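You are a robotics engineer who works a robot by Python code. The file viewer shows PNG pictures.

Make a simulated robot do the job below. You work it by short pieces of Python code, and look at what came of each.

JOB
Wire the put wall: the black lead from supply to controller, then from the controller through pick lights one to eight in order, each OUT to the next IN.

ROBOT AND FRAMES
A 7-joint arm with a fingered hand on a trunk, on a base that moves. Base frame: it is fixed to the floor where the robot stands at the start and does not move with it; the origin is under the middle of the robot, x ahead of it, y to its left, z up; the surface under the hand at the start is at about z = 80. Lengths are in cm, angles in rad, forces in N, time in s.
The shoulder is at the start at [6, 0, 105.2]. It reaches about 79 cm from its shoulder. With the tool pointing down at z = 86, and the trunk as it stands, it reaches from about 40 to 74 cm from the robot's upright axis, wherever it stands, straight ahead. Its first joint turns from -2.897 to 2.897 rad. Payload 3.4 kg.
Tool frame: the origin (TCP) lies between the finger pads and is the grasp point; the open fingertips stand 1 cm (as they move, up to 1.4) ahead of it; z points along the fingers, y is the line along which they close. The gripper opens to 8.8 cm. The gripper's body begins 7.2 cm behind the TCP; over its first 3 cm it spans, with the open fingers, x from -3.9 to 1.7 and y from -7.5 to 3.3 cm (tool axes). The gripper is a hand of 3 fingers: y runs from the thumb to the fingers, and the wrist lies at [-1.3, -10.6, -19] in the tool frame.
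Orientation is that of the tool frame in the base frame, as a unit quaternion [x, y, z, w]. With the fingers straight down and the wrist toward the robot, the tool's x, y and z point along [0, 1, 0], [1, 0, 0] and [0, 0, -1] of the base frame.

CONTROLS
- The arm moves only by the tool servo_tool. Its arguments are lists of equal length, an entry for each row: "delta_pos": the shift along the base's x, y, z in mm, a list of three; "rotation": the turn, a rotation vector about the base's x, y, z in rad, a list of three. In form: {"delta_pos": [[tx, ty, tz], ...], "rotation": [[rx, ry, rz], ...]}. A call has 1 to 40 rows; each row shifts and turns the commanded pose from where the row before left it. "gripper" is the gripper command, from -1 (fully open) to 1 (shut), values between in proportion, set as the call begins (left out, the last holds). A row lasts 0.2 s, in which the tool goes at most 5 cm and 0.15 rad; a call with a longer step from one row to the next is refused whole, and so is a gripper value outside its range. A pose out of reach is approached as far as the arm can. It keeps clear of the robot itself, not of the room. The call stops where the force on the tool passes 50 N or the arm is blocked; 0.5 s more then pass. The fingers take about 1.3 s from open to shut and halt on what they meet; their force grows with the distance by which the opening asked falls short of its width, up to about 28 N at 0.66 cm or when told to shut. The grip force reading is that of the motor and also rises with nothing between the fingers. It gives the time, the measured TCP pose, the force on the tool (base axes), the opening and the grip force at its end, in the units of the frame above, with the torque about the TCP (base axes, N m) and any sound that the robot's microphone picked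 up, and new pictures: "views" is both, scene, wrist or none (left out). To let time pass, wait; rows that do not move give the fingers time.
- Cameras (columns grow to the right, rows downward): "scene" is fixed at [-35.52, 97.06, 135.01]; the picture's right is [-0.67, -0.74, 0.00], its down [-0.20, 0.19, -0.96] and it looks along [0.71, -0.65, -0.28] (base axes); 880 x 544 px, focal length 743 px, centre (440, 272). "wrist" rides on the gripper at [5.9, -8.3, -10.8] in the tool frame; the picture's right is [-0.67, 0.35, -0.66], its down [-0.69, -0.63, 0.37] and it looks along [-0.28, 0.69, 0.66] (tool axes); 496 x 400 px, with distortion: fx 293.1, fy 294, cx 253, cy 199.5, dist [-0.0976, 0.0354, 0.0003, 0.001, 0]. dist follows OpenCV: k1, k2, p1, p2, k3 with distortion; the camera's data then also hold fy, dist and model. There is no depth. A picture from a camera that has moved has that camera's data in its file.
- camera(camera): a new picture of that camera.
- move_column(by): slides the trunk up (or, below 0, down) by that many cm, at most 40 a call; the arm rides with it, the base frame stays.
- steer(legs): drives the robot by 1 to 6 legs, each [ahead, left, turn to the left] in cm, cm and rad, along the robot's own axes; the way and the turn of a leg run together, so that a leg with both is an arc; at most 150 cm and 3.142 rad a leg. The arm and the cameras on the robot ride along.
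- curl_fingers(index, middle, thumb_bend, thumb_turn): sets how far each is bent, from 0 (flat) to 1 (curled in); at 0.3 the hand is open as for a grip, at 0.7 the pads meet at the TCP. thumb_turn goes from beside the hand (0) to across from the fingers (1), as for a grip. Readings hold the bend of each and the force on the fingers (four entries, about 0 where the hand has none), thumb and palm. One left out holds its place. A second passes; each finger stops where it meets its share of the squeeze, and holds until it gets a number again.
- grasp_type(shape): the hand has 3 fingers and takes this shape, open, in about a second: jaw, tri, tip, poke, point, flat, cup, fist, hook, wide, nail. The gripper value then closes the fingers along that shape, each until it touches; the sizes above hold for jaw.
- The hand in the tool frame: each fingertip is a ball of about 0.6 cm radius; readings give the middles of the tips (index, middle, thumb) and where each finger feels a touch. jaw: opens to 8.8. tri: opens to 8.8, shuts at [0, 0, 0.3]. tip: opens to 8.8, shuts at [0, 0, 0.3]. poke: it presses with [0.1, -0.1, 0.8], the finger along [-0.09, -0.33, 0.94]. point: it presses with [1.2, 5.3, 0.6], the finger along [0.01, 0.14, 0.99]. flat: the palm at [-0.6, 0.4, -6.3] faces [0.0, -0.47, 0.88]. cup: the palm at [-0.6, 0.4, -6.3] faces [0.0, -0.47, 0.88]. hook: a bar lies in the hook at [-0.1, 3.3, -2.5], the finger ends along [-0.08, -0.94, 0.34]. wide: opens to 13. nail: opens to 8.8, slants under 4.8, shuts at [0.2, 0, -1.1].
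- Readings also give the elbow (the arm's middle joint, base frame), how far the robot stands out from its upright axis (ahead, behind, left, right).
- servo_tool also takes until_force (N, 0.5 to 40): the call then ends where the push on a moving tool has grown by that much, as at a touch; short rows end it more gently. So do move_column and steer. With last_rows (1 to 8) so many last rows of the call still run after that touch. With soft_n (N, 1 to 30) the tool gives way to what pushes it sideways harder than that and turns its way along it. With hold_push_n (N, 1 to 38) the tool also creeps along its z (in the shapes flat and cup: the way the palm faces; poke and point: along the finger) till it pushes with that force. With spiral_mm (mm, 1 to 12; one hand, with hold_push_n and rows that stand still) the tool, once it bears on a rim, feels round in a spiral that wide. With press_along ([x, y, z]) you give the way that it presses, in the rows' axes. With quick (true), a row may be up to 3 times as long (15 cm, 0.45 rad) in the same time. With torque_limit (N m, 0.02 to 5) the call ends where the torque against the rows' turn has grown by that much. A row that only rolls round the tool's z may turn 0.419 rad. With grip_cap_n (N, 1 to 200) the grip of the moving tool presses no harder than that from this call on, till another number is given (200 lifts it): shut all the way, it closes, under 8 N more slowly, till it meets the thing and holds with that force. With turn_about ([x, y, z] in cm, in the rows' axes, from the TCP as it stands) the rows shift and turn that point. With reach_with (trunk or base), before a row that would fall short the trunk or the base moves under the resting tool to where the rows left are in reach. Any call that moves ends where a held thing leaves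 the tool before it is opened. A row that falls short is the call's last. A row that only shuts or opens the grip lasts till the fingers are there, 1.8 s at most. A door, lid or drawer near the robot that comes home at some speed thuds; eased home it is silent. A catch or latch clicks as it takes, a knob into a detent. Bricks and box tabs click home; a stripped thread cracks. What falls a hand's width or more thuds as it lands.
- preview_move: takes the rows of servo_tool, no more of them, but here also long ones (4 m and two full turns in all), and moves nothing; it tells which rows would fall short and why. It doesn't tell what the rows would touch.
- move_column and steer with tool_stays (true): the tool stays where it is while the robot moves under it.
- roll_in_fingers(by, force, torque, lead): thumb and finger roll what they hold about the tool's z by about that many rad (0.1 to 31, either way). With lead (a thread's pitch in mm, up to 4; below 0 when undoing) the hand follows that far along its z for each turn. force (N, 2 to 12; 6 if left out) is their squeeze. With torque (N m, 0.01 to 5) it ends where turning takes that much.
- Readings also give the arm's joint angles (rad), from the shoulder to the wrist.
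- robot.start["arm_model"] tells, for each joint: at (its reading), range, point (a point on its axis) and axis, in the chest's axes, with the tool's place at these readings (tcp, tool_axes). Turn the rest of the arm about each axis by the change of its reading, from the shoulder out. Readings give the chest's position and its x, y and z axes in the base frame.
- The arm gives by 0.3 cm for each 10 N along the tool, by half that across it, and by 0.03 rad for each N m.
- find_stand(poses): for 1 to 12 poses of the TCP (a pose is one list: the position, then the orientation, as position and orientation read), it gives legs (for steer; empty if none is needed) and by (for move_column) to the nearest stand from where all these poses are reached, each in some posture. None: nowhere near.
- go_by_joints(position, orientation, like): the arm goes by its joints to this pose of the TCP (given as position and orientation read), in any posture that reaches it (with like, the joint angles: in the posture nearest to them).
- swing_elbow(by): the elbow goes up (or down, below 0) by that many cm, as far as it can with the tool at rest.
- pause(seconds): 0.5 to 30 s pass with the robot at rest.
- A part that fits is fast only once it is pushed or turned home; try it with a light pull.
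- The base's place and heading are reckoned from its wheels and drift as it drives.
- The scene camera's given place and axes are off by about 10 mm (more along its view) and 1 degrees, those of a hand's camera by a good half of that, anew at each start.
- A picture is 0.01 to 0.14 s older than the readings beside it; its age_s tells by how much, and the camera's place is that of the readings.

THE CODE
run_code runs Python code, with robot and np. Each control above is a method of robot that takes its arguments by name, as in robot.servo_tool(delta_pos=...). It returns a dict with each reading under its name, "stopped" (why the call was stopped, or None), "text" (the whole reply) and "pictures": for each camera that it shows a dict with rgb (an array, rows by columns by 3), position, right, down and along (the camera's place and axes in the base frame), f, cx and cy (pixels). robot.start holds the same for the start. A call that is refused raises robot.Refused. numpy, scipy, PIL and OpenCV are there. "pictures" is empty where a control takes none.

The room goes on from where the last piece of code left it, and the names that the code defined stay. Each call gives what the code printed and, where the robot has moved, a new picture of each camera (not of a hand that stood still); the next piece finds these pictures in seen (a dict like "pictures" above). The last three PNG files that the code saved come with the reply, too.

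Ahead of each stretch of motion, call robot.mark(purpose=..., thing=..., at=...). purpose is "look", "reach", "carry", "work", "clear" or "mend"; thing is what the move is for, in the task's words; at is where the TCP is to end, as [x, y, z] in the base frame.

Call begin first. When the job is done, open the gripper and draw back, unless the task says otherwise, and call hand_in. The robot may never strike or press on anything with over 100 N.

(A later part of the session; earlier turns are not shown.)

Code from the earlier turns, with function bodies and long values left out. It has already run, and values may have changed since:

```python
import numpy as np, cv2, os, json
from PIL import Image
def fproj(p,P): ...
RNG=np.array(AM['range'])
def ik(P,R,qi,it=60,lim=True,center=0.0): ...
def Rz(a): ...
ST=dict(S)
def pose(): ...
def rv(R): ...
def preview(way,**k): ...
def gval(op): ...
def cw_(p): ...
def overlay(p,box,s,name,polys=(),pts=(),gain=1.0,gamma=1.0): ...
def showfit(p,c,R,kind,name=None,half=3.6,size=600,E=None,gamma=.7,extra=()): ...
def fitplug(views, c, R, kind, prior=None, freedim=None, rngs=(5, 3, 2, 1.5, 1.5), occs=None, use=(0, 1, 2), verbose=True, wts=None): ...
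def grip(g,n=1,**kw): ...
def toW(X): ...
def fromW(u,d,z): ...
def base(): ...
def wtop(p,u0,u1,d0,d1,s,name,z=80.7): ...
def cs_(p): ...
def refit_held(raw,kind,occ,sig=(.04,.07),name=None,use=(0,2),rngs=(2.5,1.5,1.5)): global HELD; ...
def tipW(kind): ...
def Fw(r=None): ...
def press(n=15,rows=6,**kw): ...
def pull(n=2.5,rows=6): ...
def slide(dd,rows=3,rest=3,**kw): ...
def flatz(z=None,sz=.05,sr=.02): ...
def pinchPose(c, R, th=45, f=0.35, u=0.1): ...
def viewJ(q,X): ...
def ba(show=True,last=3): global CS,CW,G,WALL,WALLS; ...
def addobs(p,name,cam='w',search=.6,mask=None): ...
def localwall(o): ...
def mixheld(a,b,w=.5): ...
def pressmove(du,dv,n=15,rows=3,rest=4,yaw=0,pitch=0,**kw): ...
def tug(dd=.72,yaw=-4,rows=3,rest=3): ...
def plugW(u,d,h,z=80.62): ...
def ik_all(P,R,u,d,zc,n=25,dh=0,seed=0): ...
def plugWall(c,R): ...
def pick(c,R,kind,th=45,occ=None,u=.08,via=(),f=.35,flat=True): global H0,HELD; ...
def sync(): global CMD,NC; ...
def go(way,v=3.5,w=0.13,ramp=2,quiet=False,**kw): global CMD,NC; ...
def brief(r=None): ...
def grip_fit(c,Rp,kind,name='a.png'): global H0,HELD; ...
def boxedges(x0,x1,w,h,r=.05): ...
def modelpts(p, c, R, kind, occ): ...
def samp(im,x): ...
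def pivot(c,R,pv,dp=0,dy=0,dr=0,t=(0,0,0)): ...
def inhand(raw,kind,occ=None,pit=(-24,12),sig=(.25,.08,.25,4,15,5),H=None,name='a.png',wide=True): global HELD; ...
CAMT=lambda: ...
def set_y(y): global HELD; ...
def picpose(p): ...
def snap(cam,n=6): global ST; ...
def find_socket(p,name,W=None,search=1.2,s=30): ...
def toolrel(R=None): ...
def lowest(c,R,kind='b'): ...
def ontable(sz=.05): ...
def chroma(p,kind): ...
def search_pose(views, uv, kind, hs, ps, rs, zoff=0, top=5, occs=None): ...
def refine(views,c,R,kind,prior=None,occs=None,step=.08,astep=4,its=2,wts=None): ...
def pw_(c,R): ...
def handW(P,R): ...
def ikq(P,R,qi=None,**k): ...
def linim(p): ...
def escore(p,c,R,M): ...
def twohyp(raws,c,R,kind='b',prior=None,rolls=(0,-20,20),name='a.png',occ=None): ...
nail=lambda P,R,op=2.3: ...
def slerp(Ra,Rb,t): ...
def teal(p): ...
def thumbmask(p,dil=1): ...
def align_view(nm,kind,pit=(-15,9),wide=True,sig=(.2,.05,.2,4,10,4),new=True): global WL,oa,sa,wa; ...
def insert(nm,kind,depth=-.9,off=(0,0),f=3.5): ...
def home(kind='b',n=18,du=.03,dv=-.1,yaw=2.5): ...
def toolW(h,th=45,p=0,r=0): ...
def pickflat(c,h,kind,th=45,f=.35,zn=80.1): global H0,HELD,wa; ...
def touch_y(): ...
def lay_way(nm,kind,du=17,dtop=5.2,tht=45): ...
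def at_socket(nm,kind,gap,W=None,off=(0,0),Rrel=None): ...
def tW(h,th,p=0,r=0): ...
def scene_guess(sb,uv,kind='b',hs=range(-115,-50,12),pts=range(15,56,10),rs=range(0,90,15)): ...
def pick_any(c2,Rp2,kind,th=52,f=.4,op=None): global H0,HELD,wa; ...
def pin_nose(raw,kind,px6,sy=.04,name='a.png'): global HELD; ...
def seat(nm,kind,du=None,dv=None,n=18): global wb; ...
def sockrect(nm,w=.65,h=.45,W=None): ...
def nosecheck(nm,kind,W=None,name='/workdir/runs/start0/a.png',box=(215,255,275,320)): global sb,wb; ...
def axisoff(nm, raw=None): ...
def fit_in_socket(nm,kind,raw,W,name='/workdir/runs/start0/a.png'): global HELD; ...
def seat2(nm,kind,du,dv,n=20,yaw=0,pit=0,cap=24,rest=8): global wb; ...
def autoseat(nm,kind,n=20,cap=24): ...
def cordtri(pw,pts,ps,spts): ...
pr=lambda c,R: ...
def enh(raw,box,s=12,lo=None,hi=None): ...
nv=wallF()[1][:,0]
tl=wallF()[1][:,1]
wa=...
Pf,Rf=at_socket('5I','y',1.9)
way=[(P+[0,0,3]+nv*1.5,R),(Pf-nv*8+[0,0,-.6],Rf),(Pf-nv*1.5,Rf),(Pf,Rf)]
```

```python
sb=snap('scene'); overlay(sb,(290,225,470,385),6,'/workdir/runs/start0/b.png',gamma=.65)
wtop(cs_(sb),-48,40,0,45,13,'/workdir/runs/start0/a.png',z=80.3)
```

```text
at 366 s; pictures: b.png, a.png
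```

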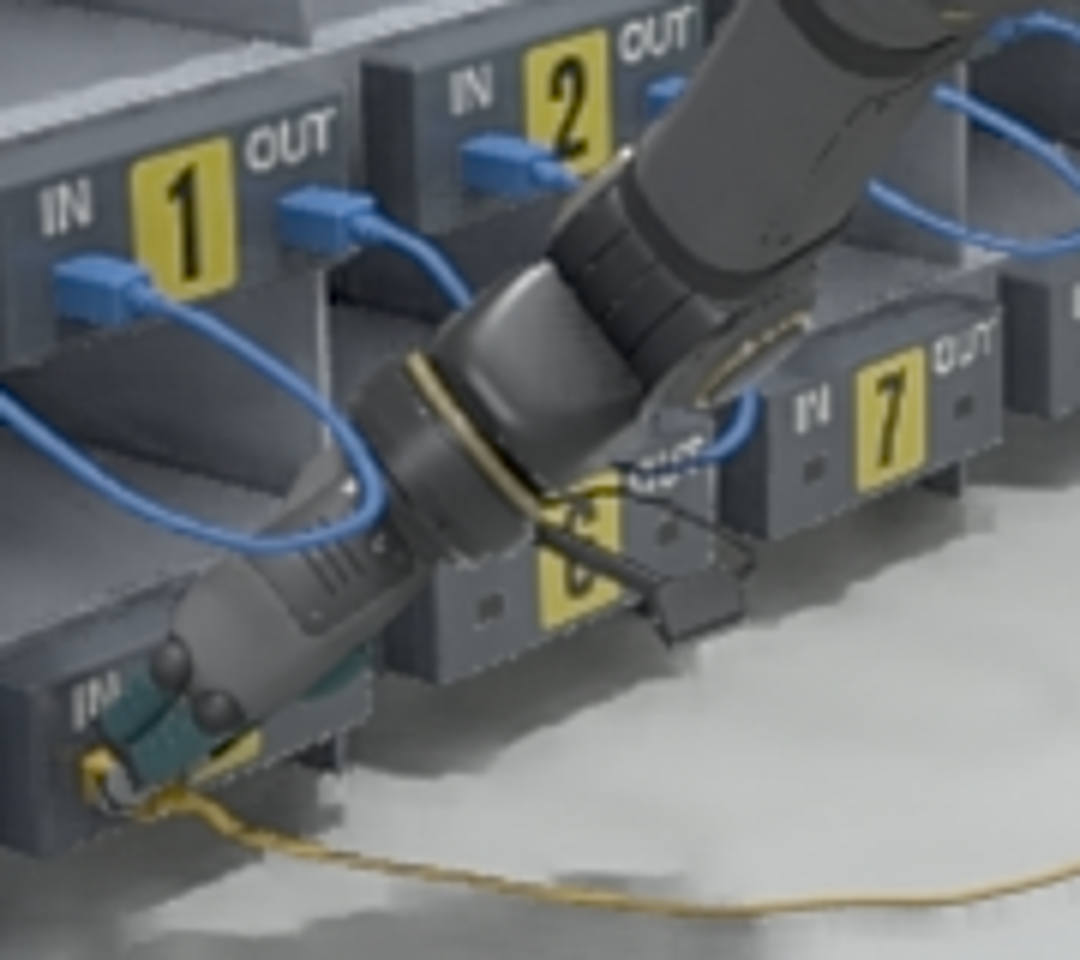

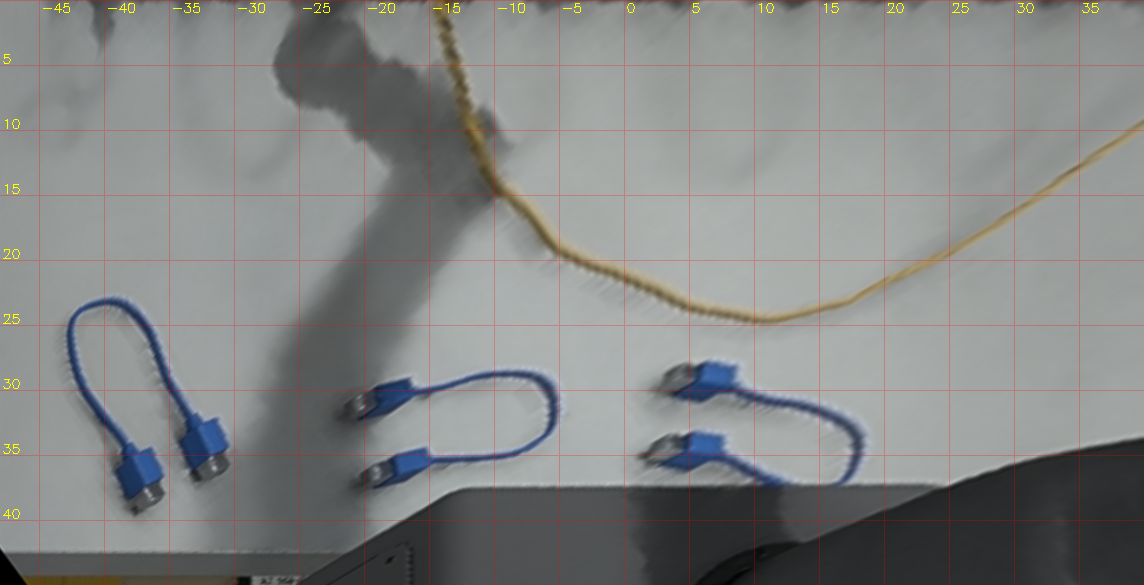

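```python
cC,RC=plugW(-32.75,34.62,-155.3,80.66); Pg,Rg=pinchPose(cC,RC,45); handW(Pg,Rg)
P,R=pose()
way=[(P-nv*2.2+[0,0,1.6],R),(fromW(-22,13,87.5),tW(-4,45)),(fromW(-23,19,90),tW(-48,45)),(fromW(-27,25,89.5),tW(-98,45)),(fromW(-32,32,87),tW(-145,45)),(Pg+[0,0,3]-Rg[:,2]*.8,Rg)]
for w in way: handW(*w)
o=preview(way+[(Pg,Rg)],v=3.5,w=.14,ramp=2.5)
def longprev(way,n=40):
    P0,R0=pose(); pts=[(P0,R0)]+list(way); d=[];r=[]
    L=[max(np.linalg.norm(b[0]-a[0])/6,np.linalg.norm(rv(b[1]@a[1].T))/.25,1e-3) for a,b in zip(pts,pts[1:])]; k=np.maximum(1,np.floor(np.array(L)*min(1,(n-len(L)*.5)/sum(L))+.5)).astype(int)
    for (a,b),m in zip(zip(pts,pts[1:]),k): d+=[((b[0]-a[0])*10/m).tolist()]*m; r+=[(rv(b[1]@a[1].T)/m).tolist()]*m
    o=robot.preview_move(delta_pos=d[:40],rotation=r[:40]); print(np.cumsum(k),o['text'].split('fingertips')[0]); return o
for z,dd in((116,19),(116,14),(116,10)):
    o=longprev(way+[(Pg,Rg),(fromW(-32,33,95),Rg),(fromW(-30,28,z-4),tW(-135,45)),(fromW(-22,dd+3,z),tW(-90,45)),(fromW(-12,dd,z),tW(-48,45)),(fromW(0,dd-2,z),tW(0,45))])
```

```text
{'index': [-30.8, 33.3, 80.8], 'thumb': [-35.0, 35.3, 80.8], 'knuckle': [-32.0, 29.0, 85.2], 'palm': [-36.9, 30.4, 87.4], 'flange': [-42.4, 29.0, 91.4], 'wrist': [-47.9, 27.2, 95.3], 'cam': [-46.8, 27.1, 85.1], 'thumbbase': [-38.4, 33.4, 83.8]}
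{'index': [-23.7, 4.1, 87.0], 'thumb': [-19.1, 3.8, 87.1], 'knuckle': [-24.3, 8.6, 91.4], 'palm': [-19.3, 8.9, 93.7], 'flange': [-14.8, 12.2, 98.0], 'wrist': [-10.5, 15.8, 102.1], 'cam': [-11.2, 15.6, 91.8], 'thumbbase': [-16.7, 6.6, 90.3]}
{'index': [-24.3, 12.6, 87.3], 'thumb': [-19.7, 12.9, 87.3], 'knuckle': [-25.3, 17.0, 91.7], 'palm': [-20.4, 18.1, 93.9], 'flange': [-16.2, 22.0, 97.9], 'wrist': [-12.3, 26.2, 101.9], 'cam': [-13.3, 25.8, 91.6], 'thumbbase': [-17.6, 16.1, 90.3]}
{'index': [-24.4, 17.1, 89.8], 'thumb': [-21.3, 20.6, 89.8], 'knuckle': [-28.2, 19.6, 94.2], 'palm': [-25.3, 23.8, 96.4], 'flange': [-25.1, 29.5, 100.4], 'wrist': [-25.2, 35.3, 104.4], 'cam': [-25.6, 34.3, 94.1], 'thumbbase': [-22.0, 24.3, 92.8]}
{'index': [-26.5, 22.8, 89.3], 'thumb': [-27.1, 27.3, 89.3], 'knuckle': [-30.8, 21.4, 93.7], 'palm': [-32.2, 26.3, 95.9], 'flange': [-36.4, 30.1, 99.9], 'wrist': [-40.9, 33.8, 103.9], 'cam': [-40.4, 32.8, 93.6], 'thumbbase': [-30.4, 29.2, 92.3]}
{'index': [-30.0, 30.9, 86.8], 'thumb': [-33.8, 33.5, 86.8], 'knuckle': [-32.0, 26.8, 91.2], 'palm': [-36.5, 29.1, 93.4], 'flange': [-42.2, 28.7, 97.4], 'wrist': [-47.9, 27.8, 101.4], 'cam': [-46.8, 27.5, 91.1], 'thumbbase': [-37.4, 32.3, 89.8]}
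{'index': [-31.0, 32.8, 84.3], 'thumb': [-35.2, 34.7, 84.3], 'knuckle': [-32.3, 28.5, 88.8], 'palm': [-37.1, 29.9, 90.9], 'flange': [-42.6, 28.5, 94.9], 'wrist': [-48.1, 26.6, 98.9], 'cam': [-47.0, 26.5, 88.7], 'thumbbase': [-38.6, 32.9, 87.4]}
26 rows; every row is in reach
fingertips at the last pose, as now bent (base frame): [[33.9, 36.2, 80.6], [35.8, 39.0, 84.9], [32.8, 38.0, 80.7]]
[ 1  2  5  8 11 12 13 15 18 21 24 27] every row is in reach

[ 1  2  5  8 11 12 13 15 18 21 24 27] every row is in reach

[ 1  2  5  8 11 12 13 15 18 21 24 27] every row is in reach
at 366 s; pictures: scene, wrist
```

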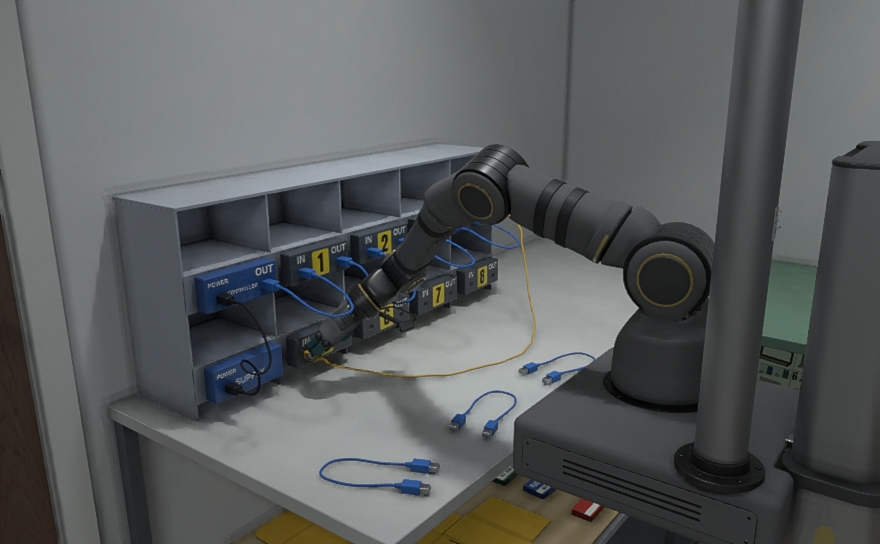

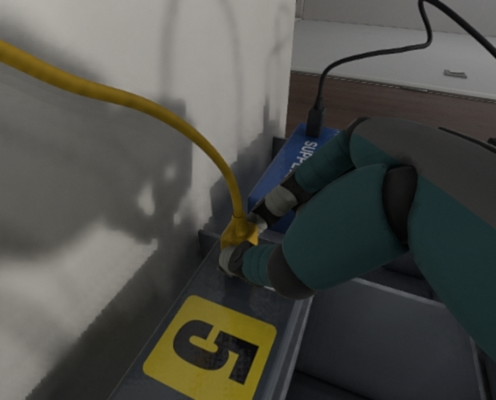

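```python
robot.mark(purpose='clear',thing='plug in 5 IN',at=way[1][0].tolist())
grip(gval(3.3),grip_cap_n=15); sync(); P,R=pose(); way[0]=(P-nv*2.2+[0,0,1.8],R)
robot.mark(purpose='reach',thing='blue lead for 5 OUT to 6 IN, first plug',at=Pg.tolist())
o=go(way,v=3.3,w=.135,ramp=2.5)
def hoverfit(c,R,kind='b'):
    global wa
    wa=snap('wrist')
    s,c,R=max((refine([cw_(wa)],c+a*nv+b*tl,R,kind,flatz(z=80.66),its=1) for a in(-.4,0,.4) for b in(-.4,0,.4)),key=lambda x:x[0])
    c,R,_,E=fitplug([cw_(wa)],c,R,kind,flatz(z=80.66)); print(pw_(c,R))
    showfit(cw_(wa),c,R,kind,'/workdir/runs/start0/a.png',E=E[0]); return c,R
c,R=hoverfit(cC,RC)
```

```text
t 367.3 pos [67.3, 31.92, 85.55] F [0.74, 0.62, 0.27] open 3.51 ff [0.0, 0.0, 0.0] q [-0.18  1.12 -0.47  1.31 -1.37 -0.99 -0.  ] elb z 118.92   
t 373.7 pos [34.02, 37.56, 84.59] F [1.2, 1.0, 0.1] open 3.51 ff [0.0, 0.0, 0.0] q [-0.76  1.05 -0.05  1.37  2.76 -1.61 -1.38] elb z 119.86   
   err [-0.02  0.07  0.04] [-0.2  -0.34 -0.11]
plug [33.25 36.75 80.58] h,p,r [-144.95    0.14   -0.67] n [105] med [np.float64(0.14)] sd [0.02 0.06 0.03] [0.59 0.26 0.34] 
uvd [-32.65  34.5 ] z 80.58 hpr [-156.16    0.14   -0.67]
at 374 s; pictures: scene, wrist, a.png
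```

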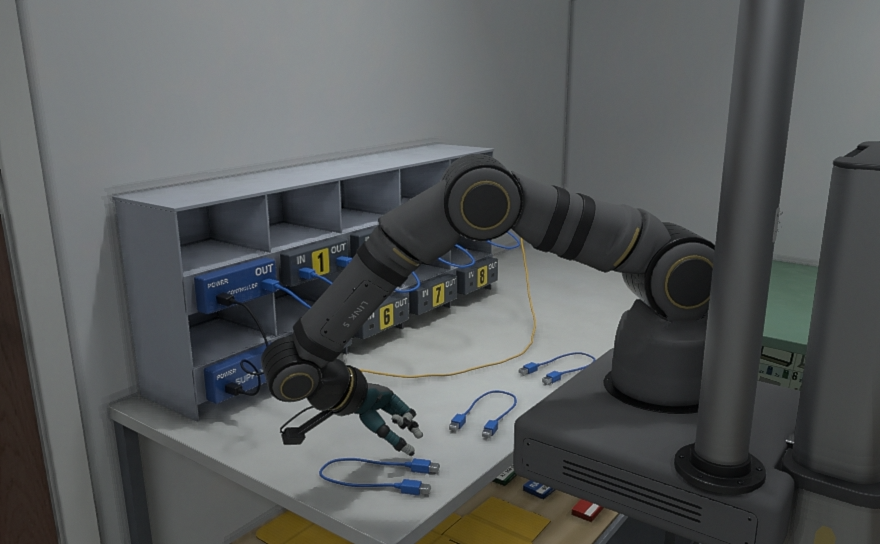

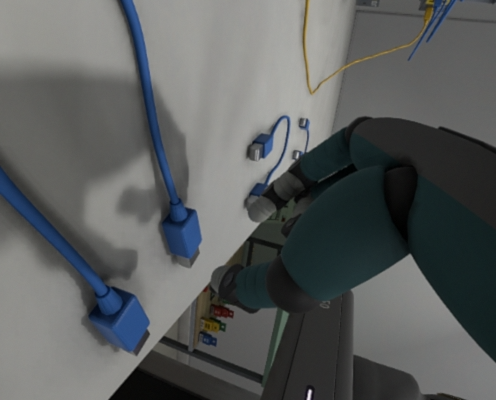

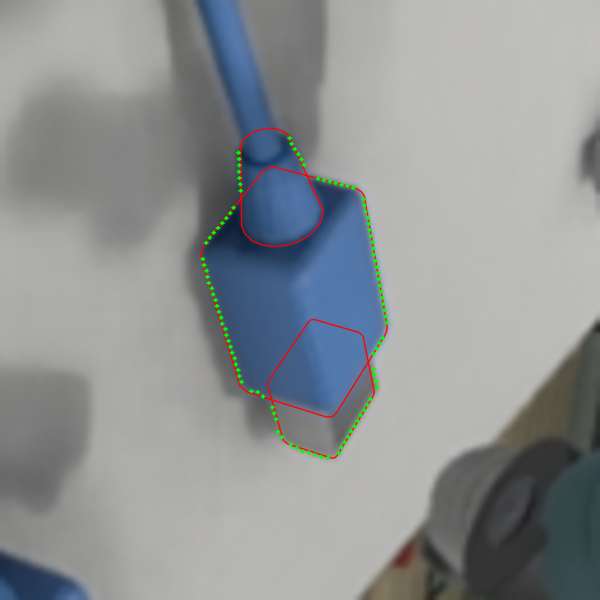

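```python
c[2]=80.65
o=pickflat(c,-155.7,'b',f=.4)
set_y(touch_y())
def track(way,step=.08,center=.1,show=4):
    q=np.array(ST['joint angles']); C=np.array(ST['chest position']); Rb=Rz(base()[2]); P0,R0=pose(); pts=[(P0,R0)]+list(way); k=0
    for a,b in zip(pts,pts[1:]):
        m=max(2,int(max(np.linalg.norm(b[0]-a[0])/2,np.linalg.norm(rv(b[1]@a[1].T))/step))); worst=0; mm=9; jump=0
        for t in np.linspace(0,1,m+1)[1:]:
            q2,e=ik(Rb.T@(a[0]+t*(b[0]-a[0])-C),Rb.T@slerp(a[1],b[1],t),q,center=center,it=12); jump=max(jump,np.abs(q2-q).max()); q=q2; worst=max(worst,e); mm=min(mm,np.min(np.minimum(q-RNG[:,0],RNG[:,1]-q)))
        print(toW(b[0]).round(1),q.round(2),'err %.2f margin %.2f jump %.2f'%(worst,mm,jump))
P,R=pose(); print(RNG.T)
way=[(fromW(-32,33,95),R),(fromW(-30,28,112),tW(-135,45)),(fromW(-22,22,116),tW(-90,45)),(fromW(-12,19,116),tW(-48,45)),(fromW(0,14,116),tW(0,45))]
track(way)
```

```text
t 375.6 pos [33.63, 37.11, 81.14] F [-0.5, -0.2, -1.1] open 3.51 ff [0.1, 0.0, 0.0] q [-0.67  1.14  0.07  1.33  2.67 -1.58 -1.3 ] elb z 117.83   
   err [-0.13 -0.    0.11] [-0.01  0.16 -0.13]
t 377.5 pos [33.64, 37.1, 81.13] F [0.03, -0.06, 0.19] open 1.37 ff [12.7, 0.1, 12.8] q [-0.67  1.14  0.07  1.33  2.67 -1.58 -1.3 ] elb z 117.83   [[0.12, 0.7, 0.21], None, [0.07, -0.89, 0.2]]
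inhand 0.73 [-0.05  0.02  0.   -0.88 -0.42  0.07] alt pitch [-0.46 -0.39 -0.3 ] | rel wall hpr [-156.58   -0.42    0.07] tip uvd [-31.8  -19.58  36.76] pinch in plug [-0.4  -0.02  0.14]
HELD [-0.19 -0.01  0.68] [-0.63 -0.37  0.18]
[[-2.86 -1.47 -2.57  0.03 -2.86 -2.01 -3.  ]
 [ 2.86  2.06  2.57  2.57  2.86  2.01  3.  ]]
[-32.  33.  95.] [-0.5   0.8   0.27  1.47  2.57 -1.83 -1.34] err 0.00 margin 0.18 jump 0.05
[-30.  28. 112.] [-0.48  0.51  0.3   1.35  2.28 -1.98 -1.9 ] err 0.00 margin 0.02 jump 0.08
[-22.  22. 116.] [-0.26  0.01  0.28  1.85  2.11 -1.19 -2.49] err 0.00 margin 0.09 jump 0.11
[-12.  19. 116.] [-1.44 -0.88 -1.02  2.14  1.68 -0.86 -3.  ] err 7.01 margin 0.00 jump 0.42
[ -0.  14. 116.] [-2.02 -1.47 -0.65  1.43  1.79 -1.48 -3.  ] err 58.21 margin 0.00 jump 0.21
at 378 s; pictures: scene, wrist, a.png
```

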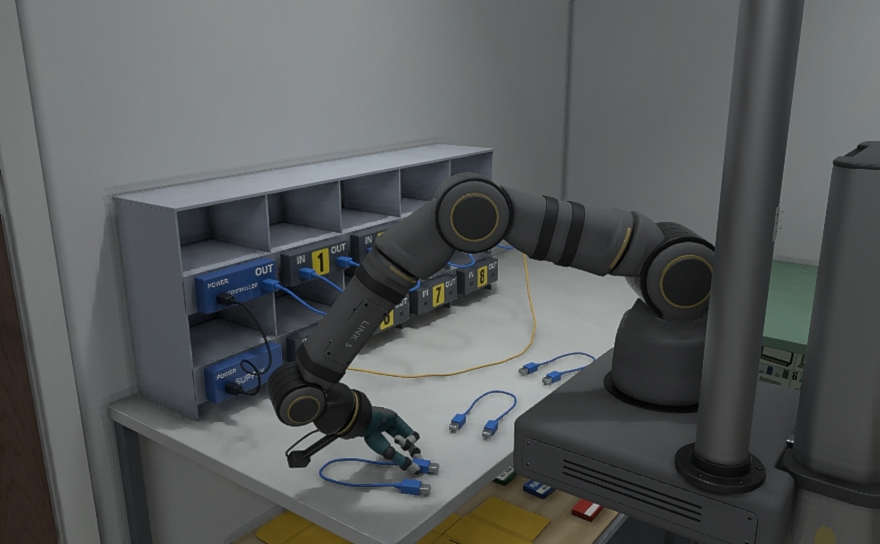

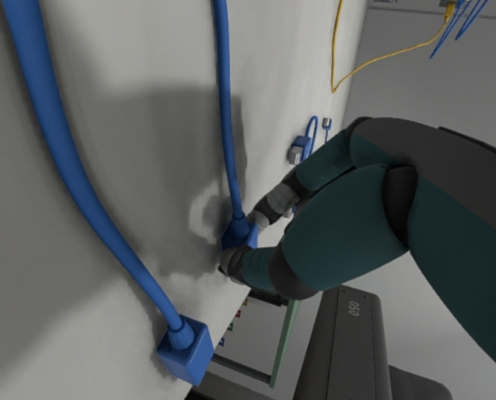

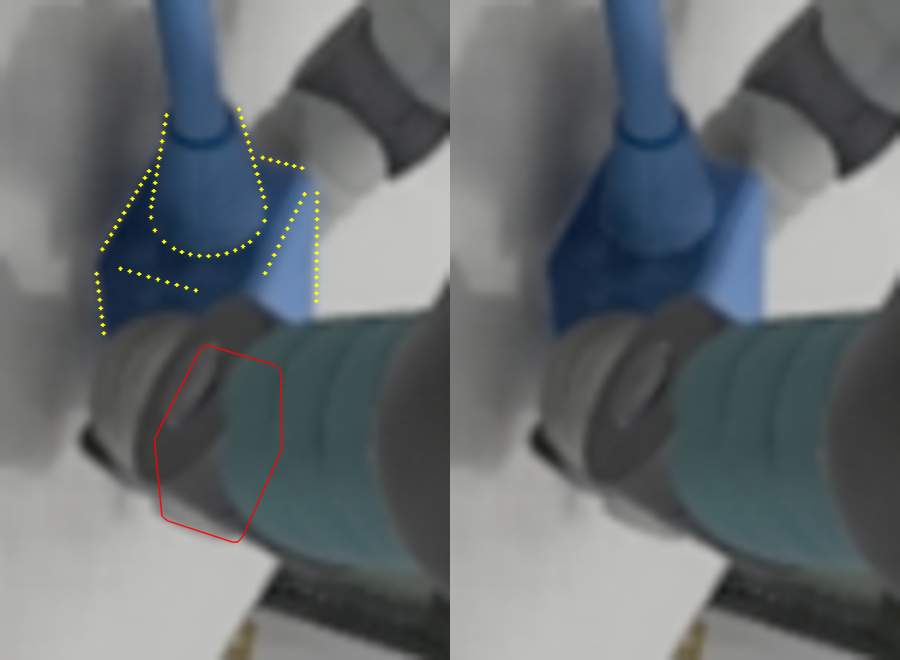

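```python
print(ST['trunk travel left (down, up)'])
for z1,th in((104,62),(108,72),(112,80),(115,88)):
    print(z1,th)
    way=[(fromW(-32.5,32,92),R),(fromW(-31,26,z1-4),tW(-130,45+(th-45)*.6)),(fromW(-27,21,z1-1),tW(-90,th)),(fromW(-21,18,z1),tW(-50,th)),(fromW(-12,19,116),tW(-15,45+(th-45)*.6)),(fromW(0,17,117),tW(0,45))]
    track(way)
```

```text
[-57.4, 1.6]
104 62
[-32.5  32.   92. ] [-0.53  0.9   0.22  1.39  2.57 -1.79 -1.35] err 0.00 margin 0.22 jump 0.05
[-31.  26. 100.] [-0.56  0.84  0.24  1.3   2.22 -1.88 -1.86] err 0.00 margin 0.12 jump 0.09
[-27.  21. 103.] [-0.53  0.5   0.21  1.83  1.8  -1.4  -2.1 ] err 0.00 margin 0.18 jump 0.07
[-21.  18. 104.] [-0.3   0.06  0.07  2.39  0.91 -0.66 -1.84] err 0.00 margin 0.17 jump 0.19
[-12.  19. 116.] [-1.26 -1.02 -1.11  2.16 -0.77  0.5  -1.29] err 0.00 margin 0.12 jump 0.47
[  0.  17. 117.] [-1.56 -1.19 -1.28  1.46 -0.51  1.2  -1.87] err 0.00 margin 0.27 jump 0.15
108 72
[-32.5  32.   92. ] [-0.53  0.9   0.22  1.39  2.57 -1.79 -1.35] err 0.00 margin 0.22 jump 0.05
[-31.  26. 104.] [-0.59  0.84  0.2   1.21  2.18 -2.01 -2.01] err 0.00 margin 0.00 jump 0.12
[-27.  21. 107.] [-0.64  0.5   0.12  1.77  1.77 -1.51 -2.25] err 0.00 margin 0.05 jump 0.07
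[-21.  18. 108.] [-0.45  0.01 -0.03  2.4   0.94 -0.79 -1.96] err 0.00 margin 0.16 jump 0.17
[-12.  19. 116.] [-1.17 -0.97 -1.11  2.24 -0.68  0.33 -1.42] err 0.00 margin 0.09 jump 0.40
[  0.  17. 117.] [-1.55 -1.16 -1.31  1.46 -0.45  1.18 -1.9 ] err 0.00 margin 0.30 jump 0.16
112 80
[-32.5  32.   92. ] [-0.53  0.9   0.22  1.39  2.57 -1.79 -1.35] err 0.00 margin 0.22 jump 0.05
[-31.  26. 108.] [-0.77  0.83 -0.1   1.12  2.28 -2.01 -2.23] err 1.61 margin 0.00 jump 0.13
[-27.  21. 111.] [-0.88  0.49 -0.16  1.73  1.8  -1.52 -2.39] err 0.00 margin 0.03 jump 0.07
[-21.  18. 112.] [-0.76 -0.04 -0.3   2.4   0.94 -0.89 -2.09] err 0.00 margin 0.17 jump 0.16
[-12.  19. 116.] [-1.08 -0.88 -1.12  2.3  -0.32  0.18 -1.79] err 0.00 margin 0.07 jump 0.23
[  0.  17. 117.] [-1.52 -1.03 -1.42  1.46 -0.27  1.15 -2.01] err 0.00 margin 0.38 jump 0.18
115 88
[-32.5  32.   92. ] [-0.53  0.9   0.22  1.39  2.57 -1.79 -1.35] err 0.00 margin 0.22 jump 0.05
[-31.  26. 111.] [-0.92  0.87 -0.38  1.04  2.36 -2.01 -2.44] err 2.74 margin 0.00 jump 0.15
[-27.  21. 114.] [-1.09  0.52 -0.41  1.72  1.81 -1.52 -2.51] err 0.00 margin 0.02 jump 0.08
[-21.  18. 115.] [-1.04 -0.06 -0.57  2.4   0.89 -1.   -2.17] err 0.00 margin 0.17 jump 0.16
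[-12.  19. 116.] [-1.07 -0.9  -1.13  2.35 -0.15  0.08 -2.04] err 0.00 margin 0.05 jump 0.17
[  0.  17. 117.] [-1.51 -0.96 -1.48  1.46 -0.16  1.13 -2.08] err 0.00 margin 0.33 jump 0.19
at 378 s; pictures: none, as the robot has not moved
```

```python
for z1,th,d1 in((96,50,18),(100,56,18),(103,60,17)):
    print(z1,th)
    way=[(fromW(-32.5,31,89),R),(fromW(-31,25,z1-3),tW(-130,45+(th-45)*.6)),(fromW(-28,d1+2.5,z1-1),tW(-90,th)),(fromW(-23,d1,z1),tW(-45,th)),(fromW(-18,d1,z1+5),tW(-8,45+(th-45)*.6)),(fromW(-11,16,116),tW(0,45)),(fromW(2,8,117.5),tW(0,45))]
    track(way,center=.03)
    o=longprev(way+[(fromW(2,6,111),tW(0,45)),(fromW(-3,19,103),tW(0,45)),(fromW(-10,19,89),tW(0,45)),at_socket('5O','b',-1.3)])
print({k:v for k,v in o.items() if k!='pictures'})
```

```text
96 50
[-32.5  31.   89. ] [-0.6   0.99  0.1   1.32  2.62 -1.73 -1.4 ] err 0.00 margin 0.20 jump 0.04
[-31.  25.  93.] [-0.61  0.91  0.11  1.35  2.3  -1.65 -1.73] err 0.00 margin 0.27 jump 0.07
[-28.   20.5  95. ] [-0.58  0.59  0.11  1.86  1.83 -1.15 -1.88] err 0.00 margin 0.42 jump 0.07
[-23.  18.  96.] [-0.32  0.25 -0.02  2.37  0.54 -0.56 -1.4 ] err 0.00 margin 0.19 jump 0.23
[-18.  18. 101.] [ 0.24  0.13 -0.    2.28 -1.51 -0.72 -0.16] err 0.00 margin 0.15 jump 0.32
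[-11.  16. 116.] [ 0.34  0.11 -0.12  1.74 -2.1  -1.17  0.47] err 0.00 margin 0.34 jump 0.12
[  2.    8.  117.5] [ 0.53  0.72 -0.19  0.83 -2.05 -1.51  0.62] err 0.00 margin 0.49 jump 0.20
[ 1  3  6  9 12 15 18 19 22 25 28] every row is in reach

100 56
[-32.5  31.   89. ] [-0.6   0.99  0.1   1.32  2.62 -1.73 -1.4 ] err 0.00 margin 0.20 jump 0.04
[-31.  25.  97.] [-0.62  0.87  0.11  1.3   2.29 -1.76 -1.83] err 0.00 margin 0.23 jump 0.09
[-28.   20.5  99. ] [-0.6   0.55  0.12  1.82  1.84 -1.27 -2.01] err 0.00 margin 0.30 jump 0.07
[-23.  18. 100.] [-0.37  0.14 -0.02  2.39  0.69 -0.58 -1.6 ] err 0.00 margin 0.17 jump 0.22
[-18.  18. 105.] [-0.    0.02 -0.25  2.28 -1.56 -0.73 -0.1 ] err 0.00 margin 0.12 jump 0.39
[-11.  16. 116.] [ 0.12  0.12 -0.37  1.74 -2.07 -1.19  0.45] err 0.00 margin 0.35 jump 0.15
[  2.    8.  117.5] [ 0.43  0.74 -0.41  0.83 -1.9  -1.57  0.6 ] err 0.00 margin 0.44 jump 0.20
[ 1  3  6  9 12 14 17 18 21 24 27] every row is in reach

103 60
[-32.5  31.   89. ] [-0.6   0.99  0.1   1.32  2.62 -1.73 -1.4 ] err 0.00 margin 0.20 jump 0.04
[-31.  25. 100.] [-0.62  0.84  0.11  1.26  2.27 -1.83 -1.91] err 0.00 margin 0.17 jump 0.09
[-28.   19.5 102. ] [-0.6   0.55  0.11  1.75  1.84 -1.34 -2.12] err 0.00 margin 0.23 jump 0.07
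[-23.  17. 103.] [-0.38  0.1  -0.02  2.36  0.78 -0.59 -1.74] err 0.00 margin 0.20 jump 0.21
[-18.  17. 108.] [-0.16 -0.02 -0.4   2.24 -1.61 -0.71 -0.03] err 0.00 margin 0.16 jump 0.44
[-11.  16. 116.] [-0.03  0.12 -0.52  1.74 -2.05 -1.21  0.45] err 0.00 margin 0.41 jump 0.16
[  2.    8.  117.5] [ 0.38  0.76 -0.54  0.83 -1.81 -1.6   0.59] err 0.00 margin 0.41 jump 0.20
[ 1  3  6  9 12 14 17 18 21 24 27] every row is in reach

{'stopped': None, 'text': 'every row is in reach\nfingertips at the last pose, as now bent (base frame): [[69.4, 24.4, 85.4], [67.0, 22.6, 89.3], [69.8, 22.1, 85.4]]', 'every row is in reach': '', 'fingertips at the last pose, as now bent (base frame)': [[69.4, 24.4, 85.4], [67.0, 22.6, 89.3], [69.8, 22.1, 85.4]]}
at 378 s; pictures: scene, wrist
```

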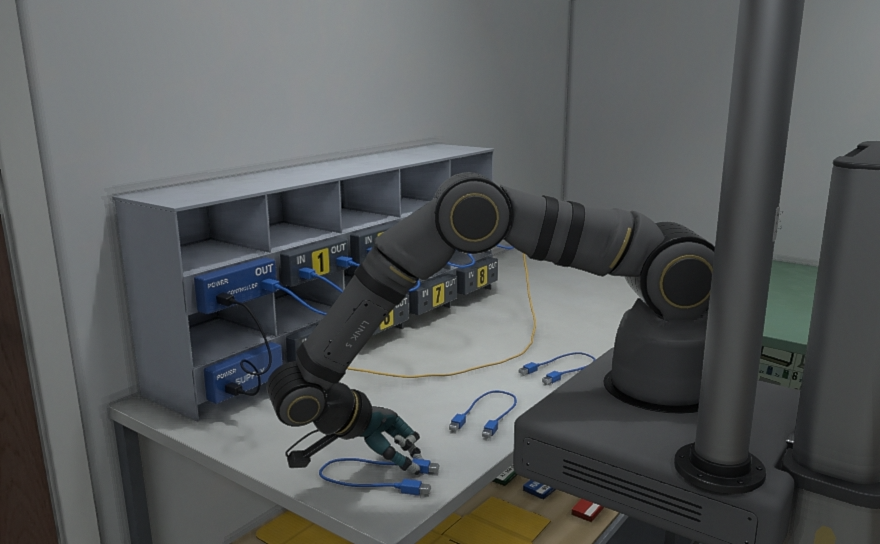

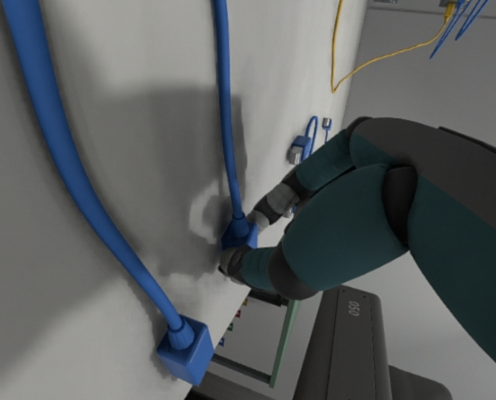

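```python
z1,th,d1=100,56,18.5
way=[(fromW(-32.5,31.5,89),R),(fromW(-31,25,z1-3),tW(-130,45+(th-45)*.6)),(fromW(-28,d1+2.5,z1-1),tW(-90,th)),(fromW(-24,d1,z1),tW(-45,th)),(fromW(-20,d1,z1+6),tW(-8,45+(th-45)*.6)),(fromW(-13,17,116.5),tW(0,45)),(fromW(-2,13,117),tW(0,45)),(fromW(2.5,8,116.5),tW(0,45))]
o=preview(way,v=3,w=.12,ramp=4)
if 'every row' in o['text']:
    robot.mark(purpose='carry',thing='blue lead, plug to 5 OUT',at=at_socket('5O','b',1.9)[0].tolist())
    o=go(way,v=3,w=.12,ramp=4)
    sb=snap('scene',3); overlay(sb,(330,130,530,400),4,'/workdir/runs/start0/b.png',gamma=.7)
```

```text
39 rows; every row is in reach
fingertips at the last pose, as now bent (base frame): [[66.1, 8.4, 116.3], [63.6, 6.5, 120.2], [66.5, 6.1, 116.4]]
t 386.5 pos [66.19, 7.58, 116.41] F [0.0, -0.5, 0.8] open 1.22 ff [12.3, 0.0, 12.3] q [ 0.41  0.75 -0.45  0.86 -1.87 -1.57  0.56] elb z 127.01   [[0.02, 0.87, 0.34], None, [0.09, -0.82, 0.21]]
   err [ 0.11  0.16 -0.09] [ 0.    0.11 -0.15]
at 387 s; pictures: scene, wrist, b.png
```

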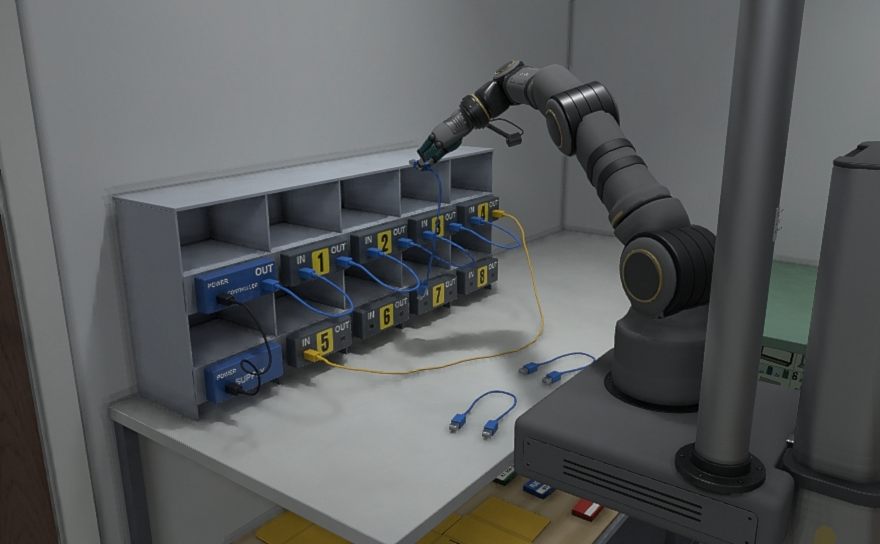

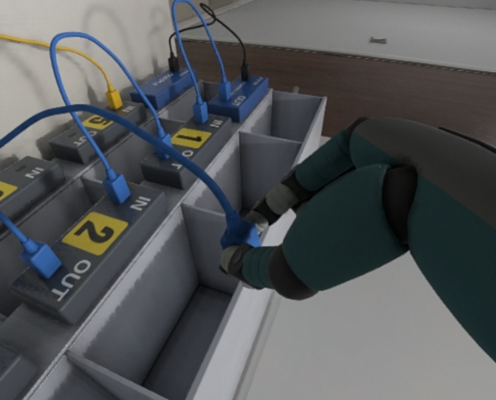

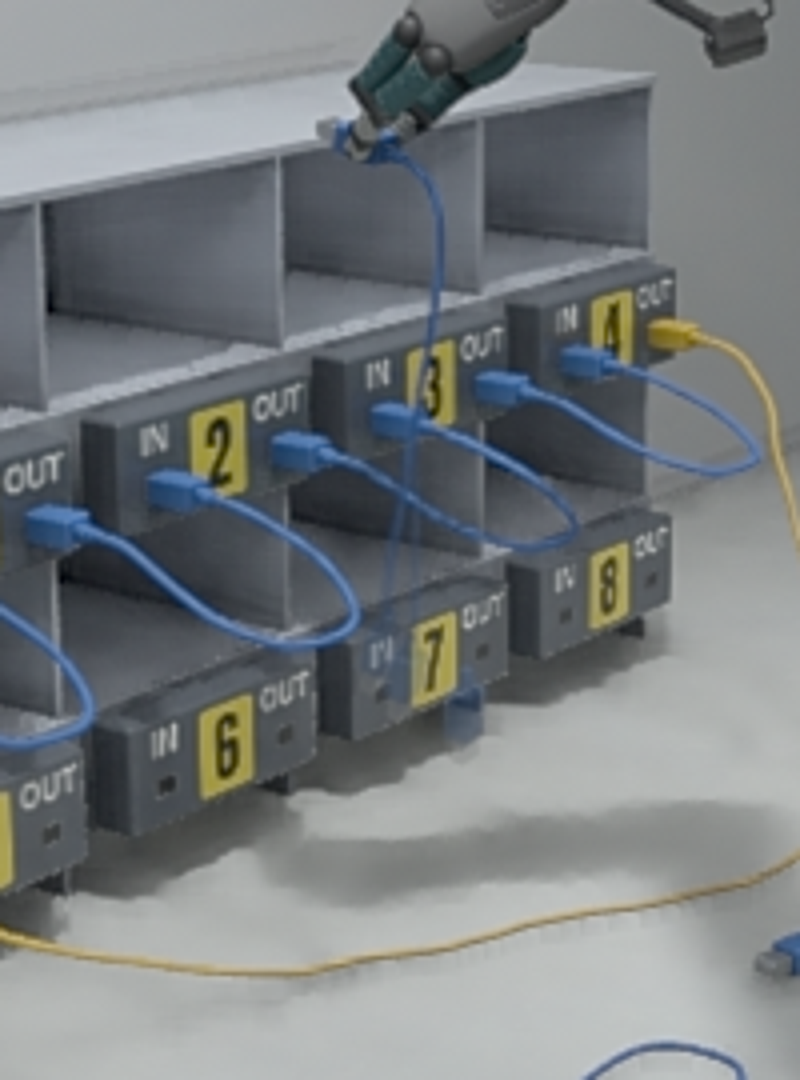

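```python
ims=[]
for i in range(4):
    r=robot.camera(camera='scene'); p=r['pictures']['scene']; ims.append(overlay(p,(395,150,475,350),4,None,gamma=.7)); print(r.get('t'))
Image.fromarray(np.concatenate(ims,1)).save('/workdir/runs/start0/b.png')
ps=cs_(p)
for uu in(0,2.5,5,8):
    for dd in(4,8,12): print(uu,dd,fproj(ps,fromW(uu,dd,86)).round(0),end=' | ')
    print()
```

```text
None
None
None
None
0 4 [402. 320.] | 0 8 [418. 324.] | 0 12 [434. 328.] | 
2.5 4 [410. 316.] | 2.5 8 [426. 320.] | 2.5 12 [442. 325.] | 
5 4 [418. 313.] | 5 8 [434. 317.] | 5 12 [450. 321.] | 
8 4 [427. 309.] | 8 8 [443. 313.] | 8 12 [459. 317.] |
at 390 s; pictures: b.png
```

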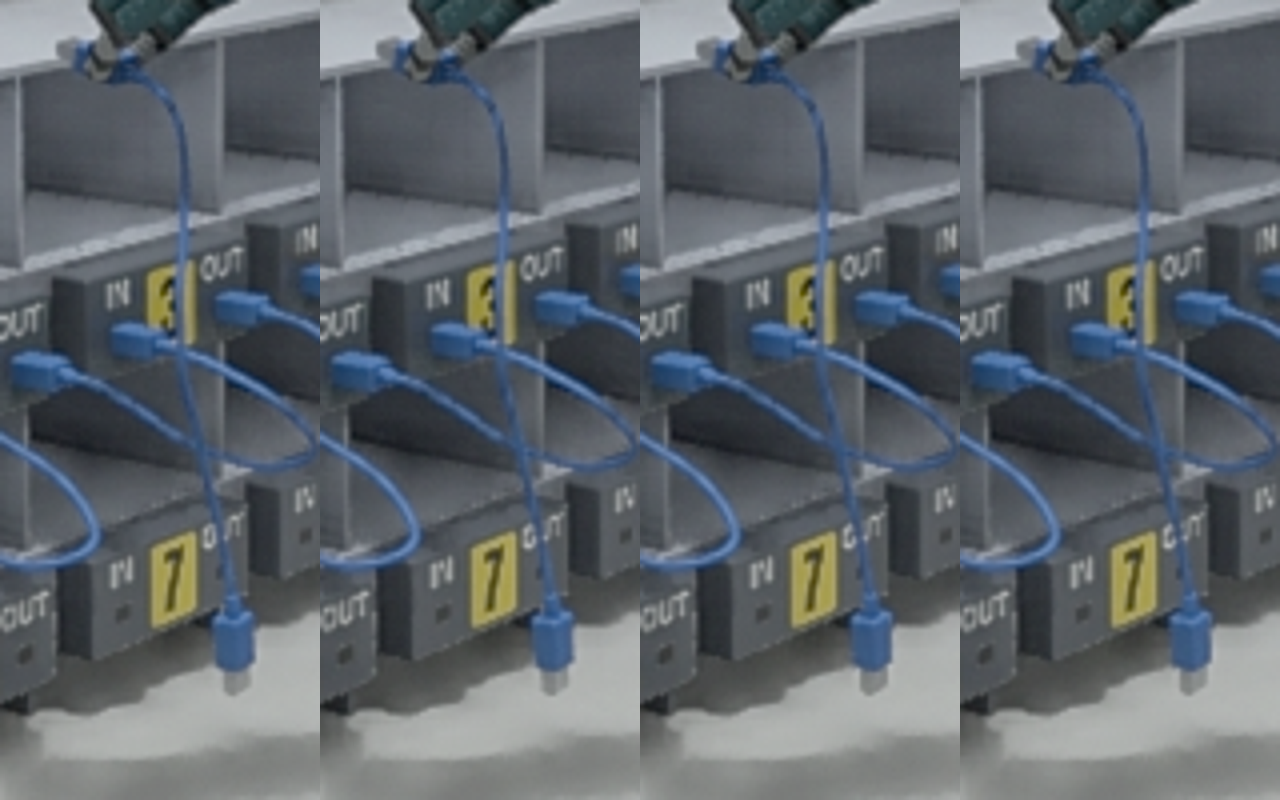

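```python
Rt=tW(0,45); Pf,Rf=at_socket('5O','b',1.9)
way=[(fromW(2.5,9,109.5),Rt),(fromW(1,18,104),Rt),(fromW(-4,20.5,96),Rt),(fromW(-10.5,19,87.5),Rt),(fromW(-12.3,14,85.6),Rt)]
o=preview(way,v=3,ramp=3)
if 'every row' in o['text']:
    o=go(way,v=3,ramp=3)
    sb=snap('scene',3); overlay(sb,(320,270,520,410),5,'/workdir/runs/start0/b.png',gamma=.7)
```

```text
18 rows; every row is in reach
fingertips at the last pose, as now bent (base frame): [[57.2, 21.6, 85.4], [54.4, 19.9, 89.7], [57.6, 19.5, 85.5]]
t 395.5 pos [57.38, 20.79, 85.65] F [0.2, -0.6, 0.1] open 1.22 ff [12.3, 0.0, 12.3] q [ 0.19  0.81 -0.23  1.87 -1.46 -1.01 -0.43] elb z 125.76   [[0.06, 0.8, 0.33], None, [0.1, -0.79, 0.26]]
   err [0.06 0.02 0.05] [0.05 0.23 0.  ]
at 395 s; pictures: scene, wrist, b.png
```

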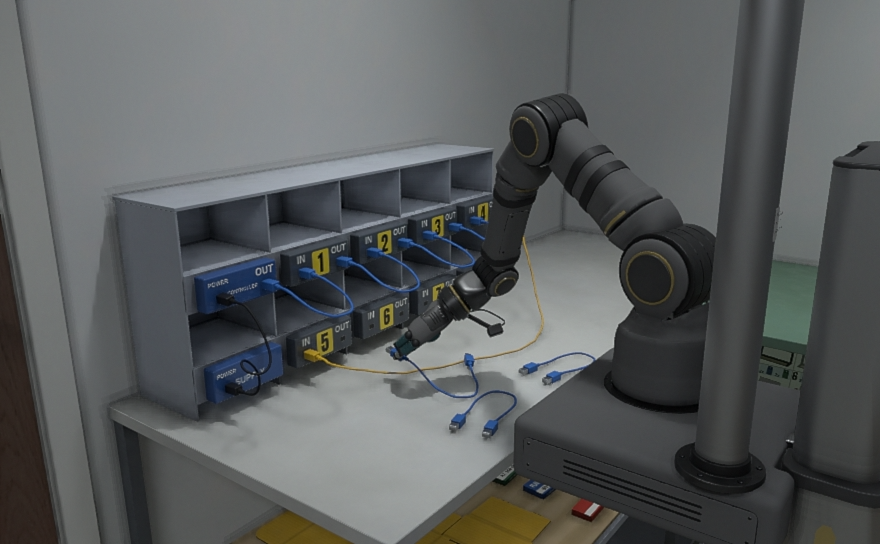

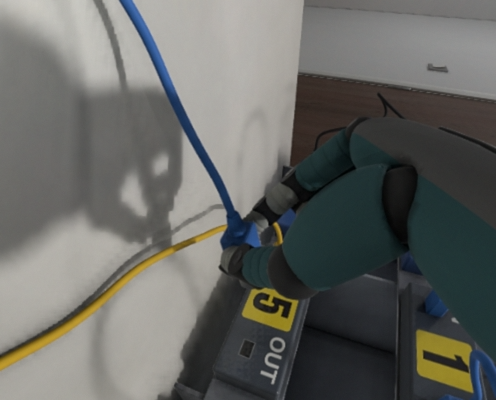

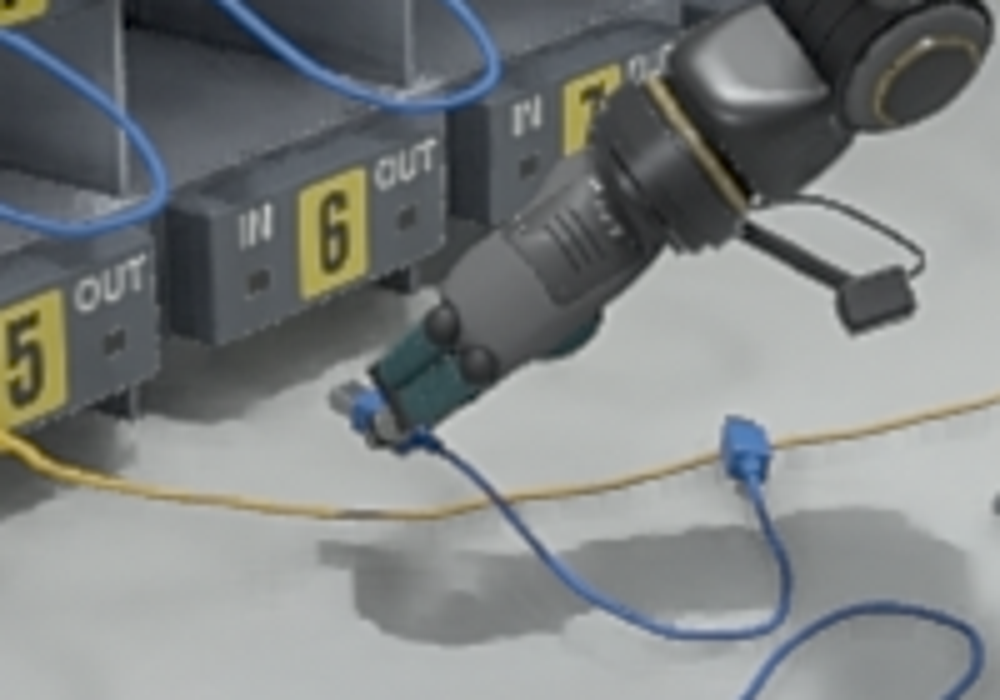

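```python
wa=snap('wrist'); set_y(touch_y())
c,Q=inhand(wa,'b',occ=thumbmask(wa,3),pit=(-24,0),wide=True,sig=(.2,.05,.2,3,20,4),name='/workdir/runs/start0/a.png')
Pf,Rf=at_socket('5O','b',1.9); handW(Pf,Rf); handW(*at_socket('5O','b',-1.2))
```

```text
inhand 0.76 [ -0.     0.     0.05  -0.57 -13.32  -0.39] alt pitch [-12.97 -13.15 -13.08] | rel wall hpr [ -1.41 -13.62  -0.16] tip uvd [-12.35 -14.45  10.85] pinch in plug [-0.44 -0.01  0.1 ]
{'index': [-14.8, 4.8, 85.4], 'thumb': [-10.2, 4.7, 85.3], 'knuckle': [-15.4, 8.1, 90.8], 'palm': [-10.3, 8.2, 92.9], 'flange': [-5.9, 10.7, 97.7], 'wrist': [-1.6, 13.5, 102.4], 'cam': [-2.6, 15.6, 92.4], 'thumbbase': [-7.8, 6.9, 89.0]}
{'index': [-14.8, 1.7, 85.4], 'thumb': [-10.2, 1.6, 85.3], 'knuckle': [-15.4, 5.0, 90.8], 'palm': [-10.3, 5.1, 92.9], 'flange': [-5.9, 7.6, 97.7], 'wrist': [-1.6, 10.4, 102.4], 'cam': [-2.6, 12.5, 92.4], 'thumbbase': [-7.8, 3.8, 89.0]}
at 395 s; pictures: a.png
```

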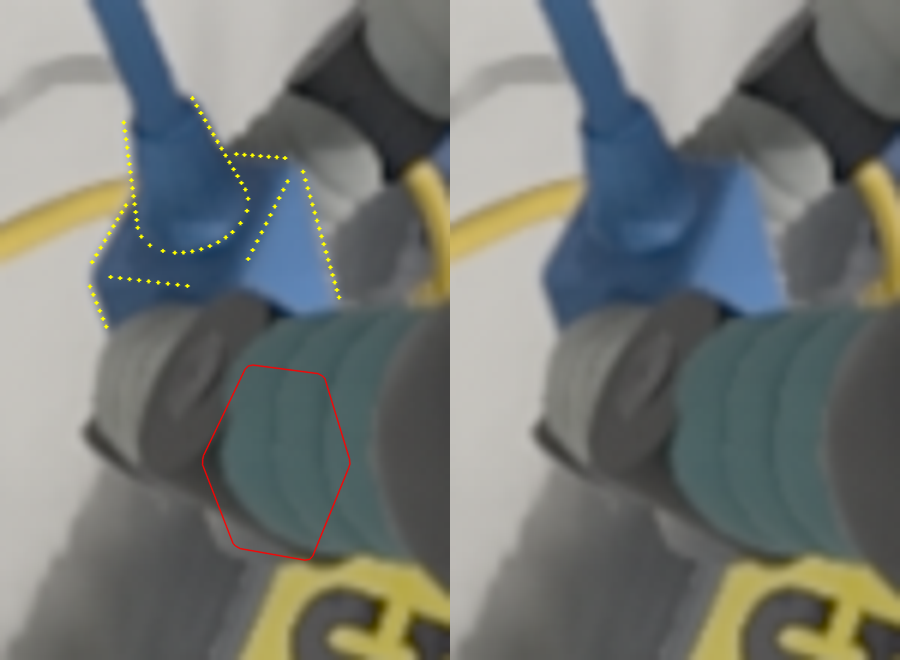

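```python
c,Q=pin_nose(wa,'b',(256,550),name=None)
Pf,Rf=at_socket('5O','b',1.9); handW(Pf,Rf)
P,R=pose(); sync()
way=[(Pf-nv*3,slerp(R,Rf,.8)),(Pf,Rf)]
o=go(way,v=1.6,ramp=2.5)
if touch_y() is not None:
    set_y(touch_y()); align_view('5O','b',pit=(-6,6),sig=(.15,.05,.15,2.5,5,4))
```

```text
pinned 0.74 hpr [ -1.56 -11.74   2.23] tip [-12.34 -14.57  10.82] res [0.15 0.06]
{'index': [-14.8, 4.9, 85.3], 'thumb': [-10.2, 4.7, 85.5], 'knuckle': [-15.6, 8.3, 90.5], 'palm': [-10.7, 8.5, 92.9], 'flange': [-6.4, 11.1, 97.8], 'wrist': [-2.2, 14.0, 102.6], 'cam': [-2.9, 15.8, 92.5], 'thumbbase': [-8.0, 7.0, 89.1]}
t 397.8 pos [66.08, 22.59, 85.92] F [0.2, -0.8, -0.4] open 1.23 ff [12.5, 0.1, 12.5] q [ 0.09  1.06 -0.32  1.26 -1.78 -1.03  0.24] elb z 119.96   [[0.04, 0.72, 0.26], None, [0.07, -0.87, 0.22]]
   err [-0.06 -0.13  0.29] [ 0.02 -0.34 -0.08]
w5O 
CW [-0.01  0.71  0.35] [-0.21  0.43 -0.21] WALL [ 73.44  11.43 100.25] 11.21
  w5I 1 mean [-0.07  0.29] chi 0.15
inhand 0.63 [ 0.08  0.04 -0.06  0.38 -0.76 -2.1 ] alt pitch [-0.54 -0.95 -0.51] | rel wall hpr [ 0.29 -1.08 -2.3 ] tip uvd [-12.47 -14.89   1.96] pinch in plug [-0.43 -0.04  0.13]
at 398 s; pictures: scene, wrist, a.png
```

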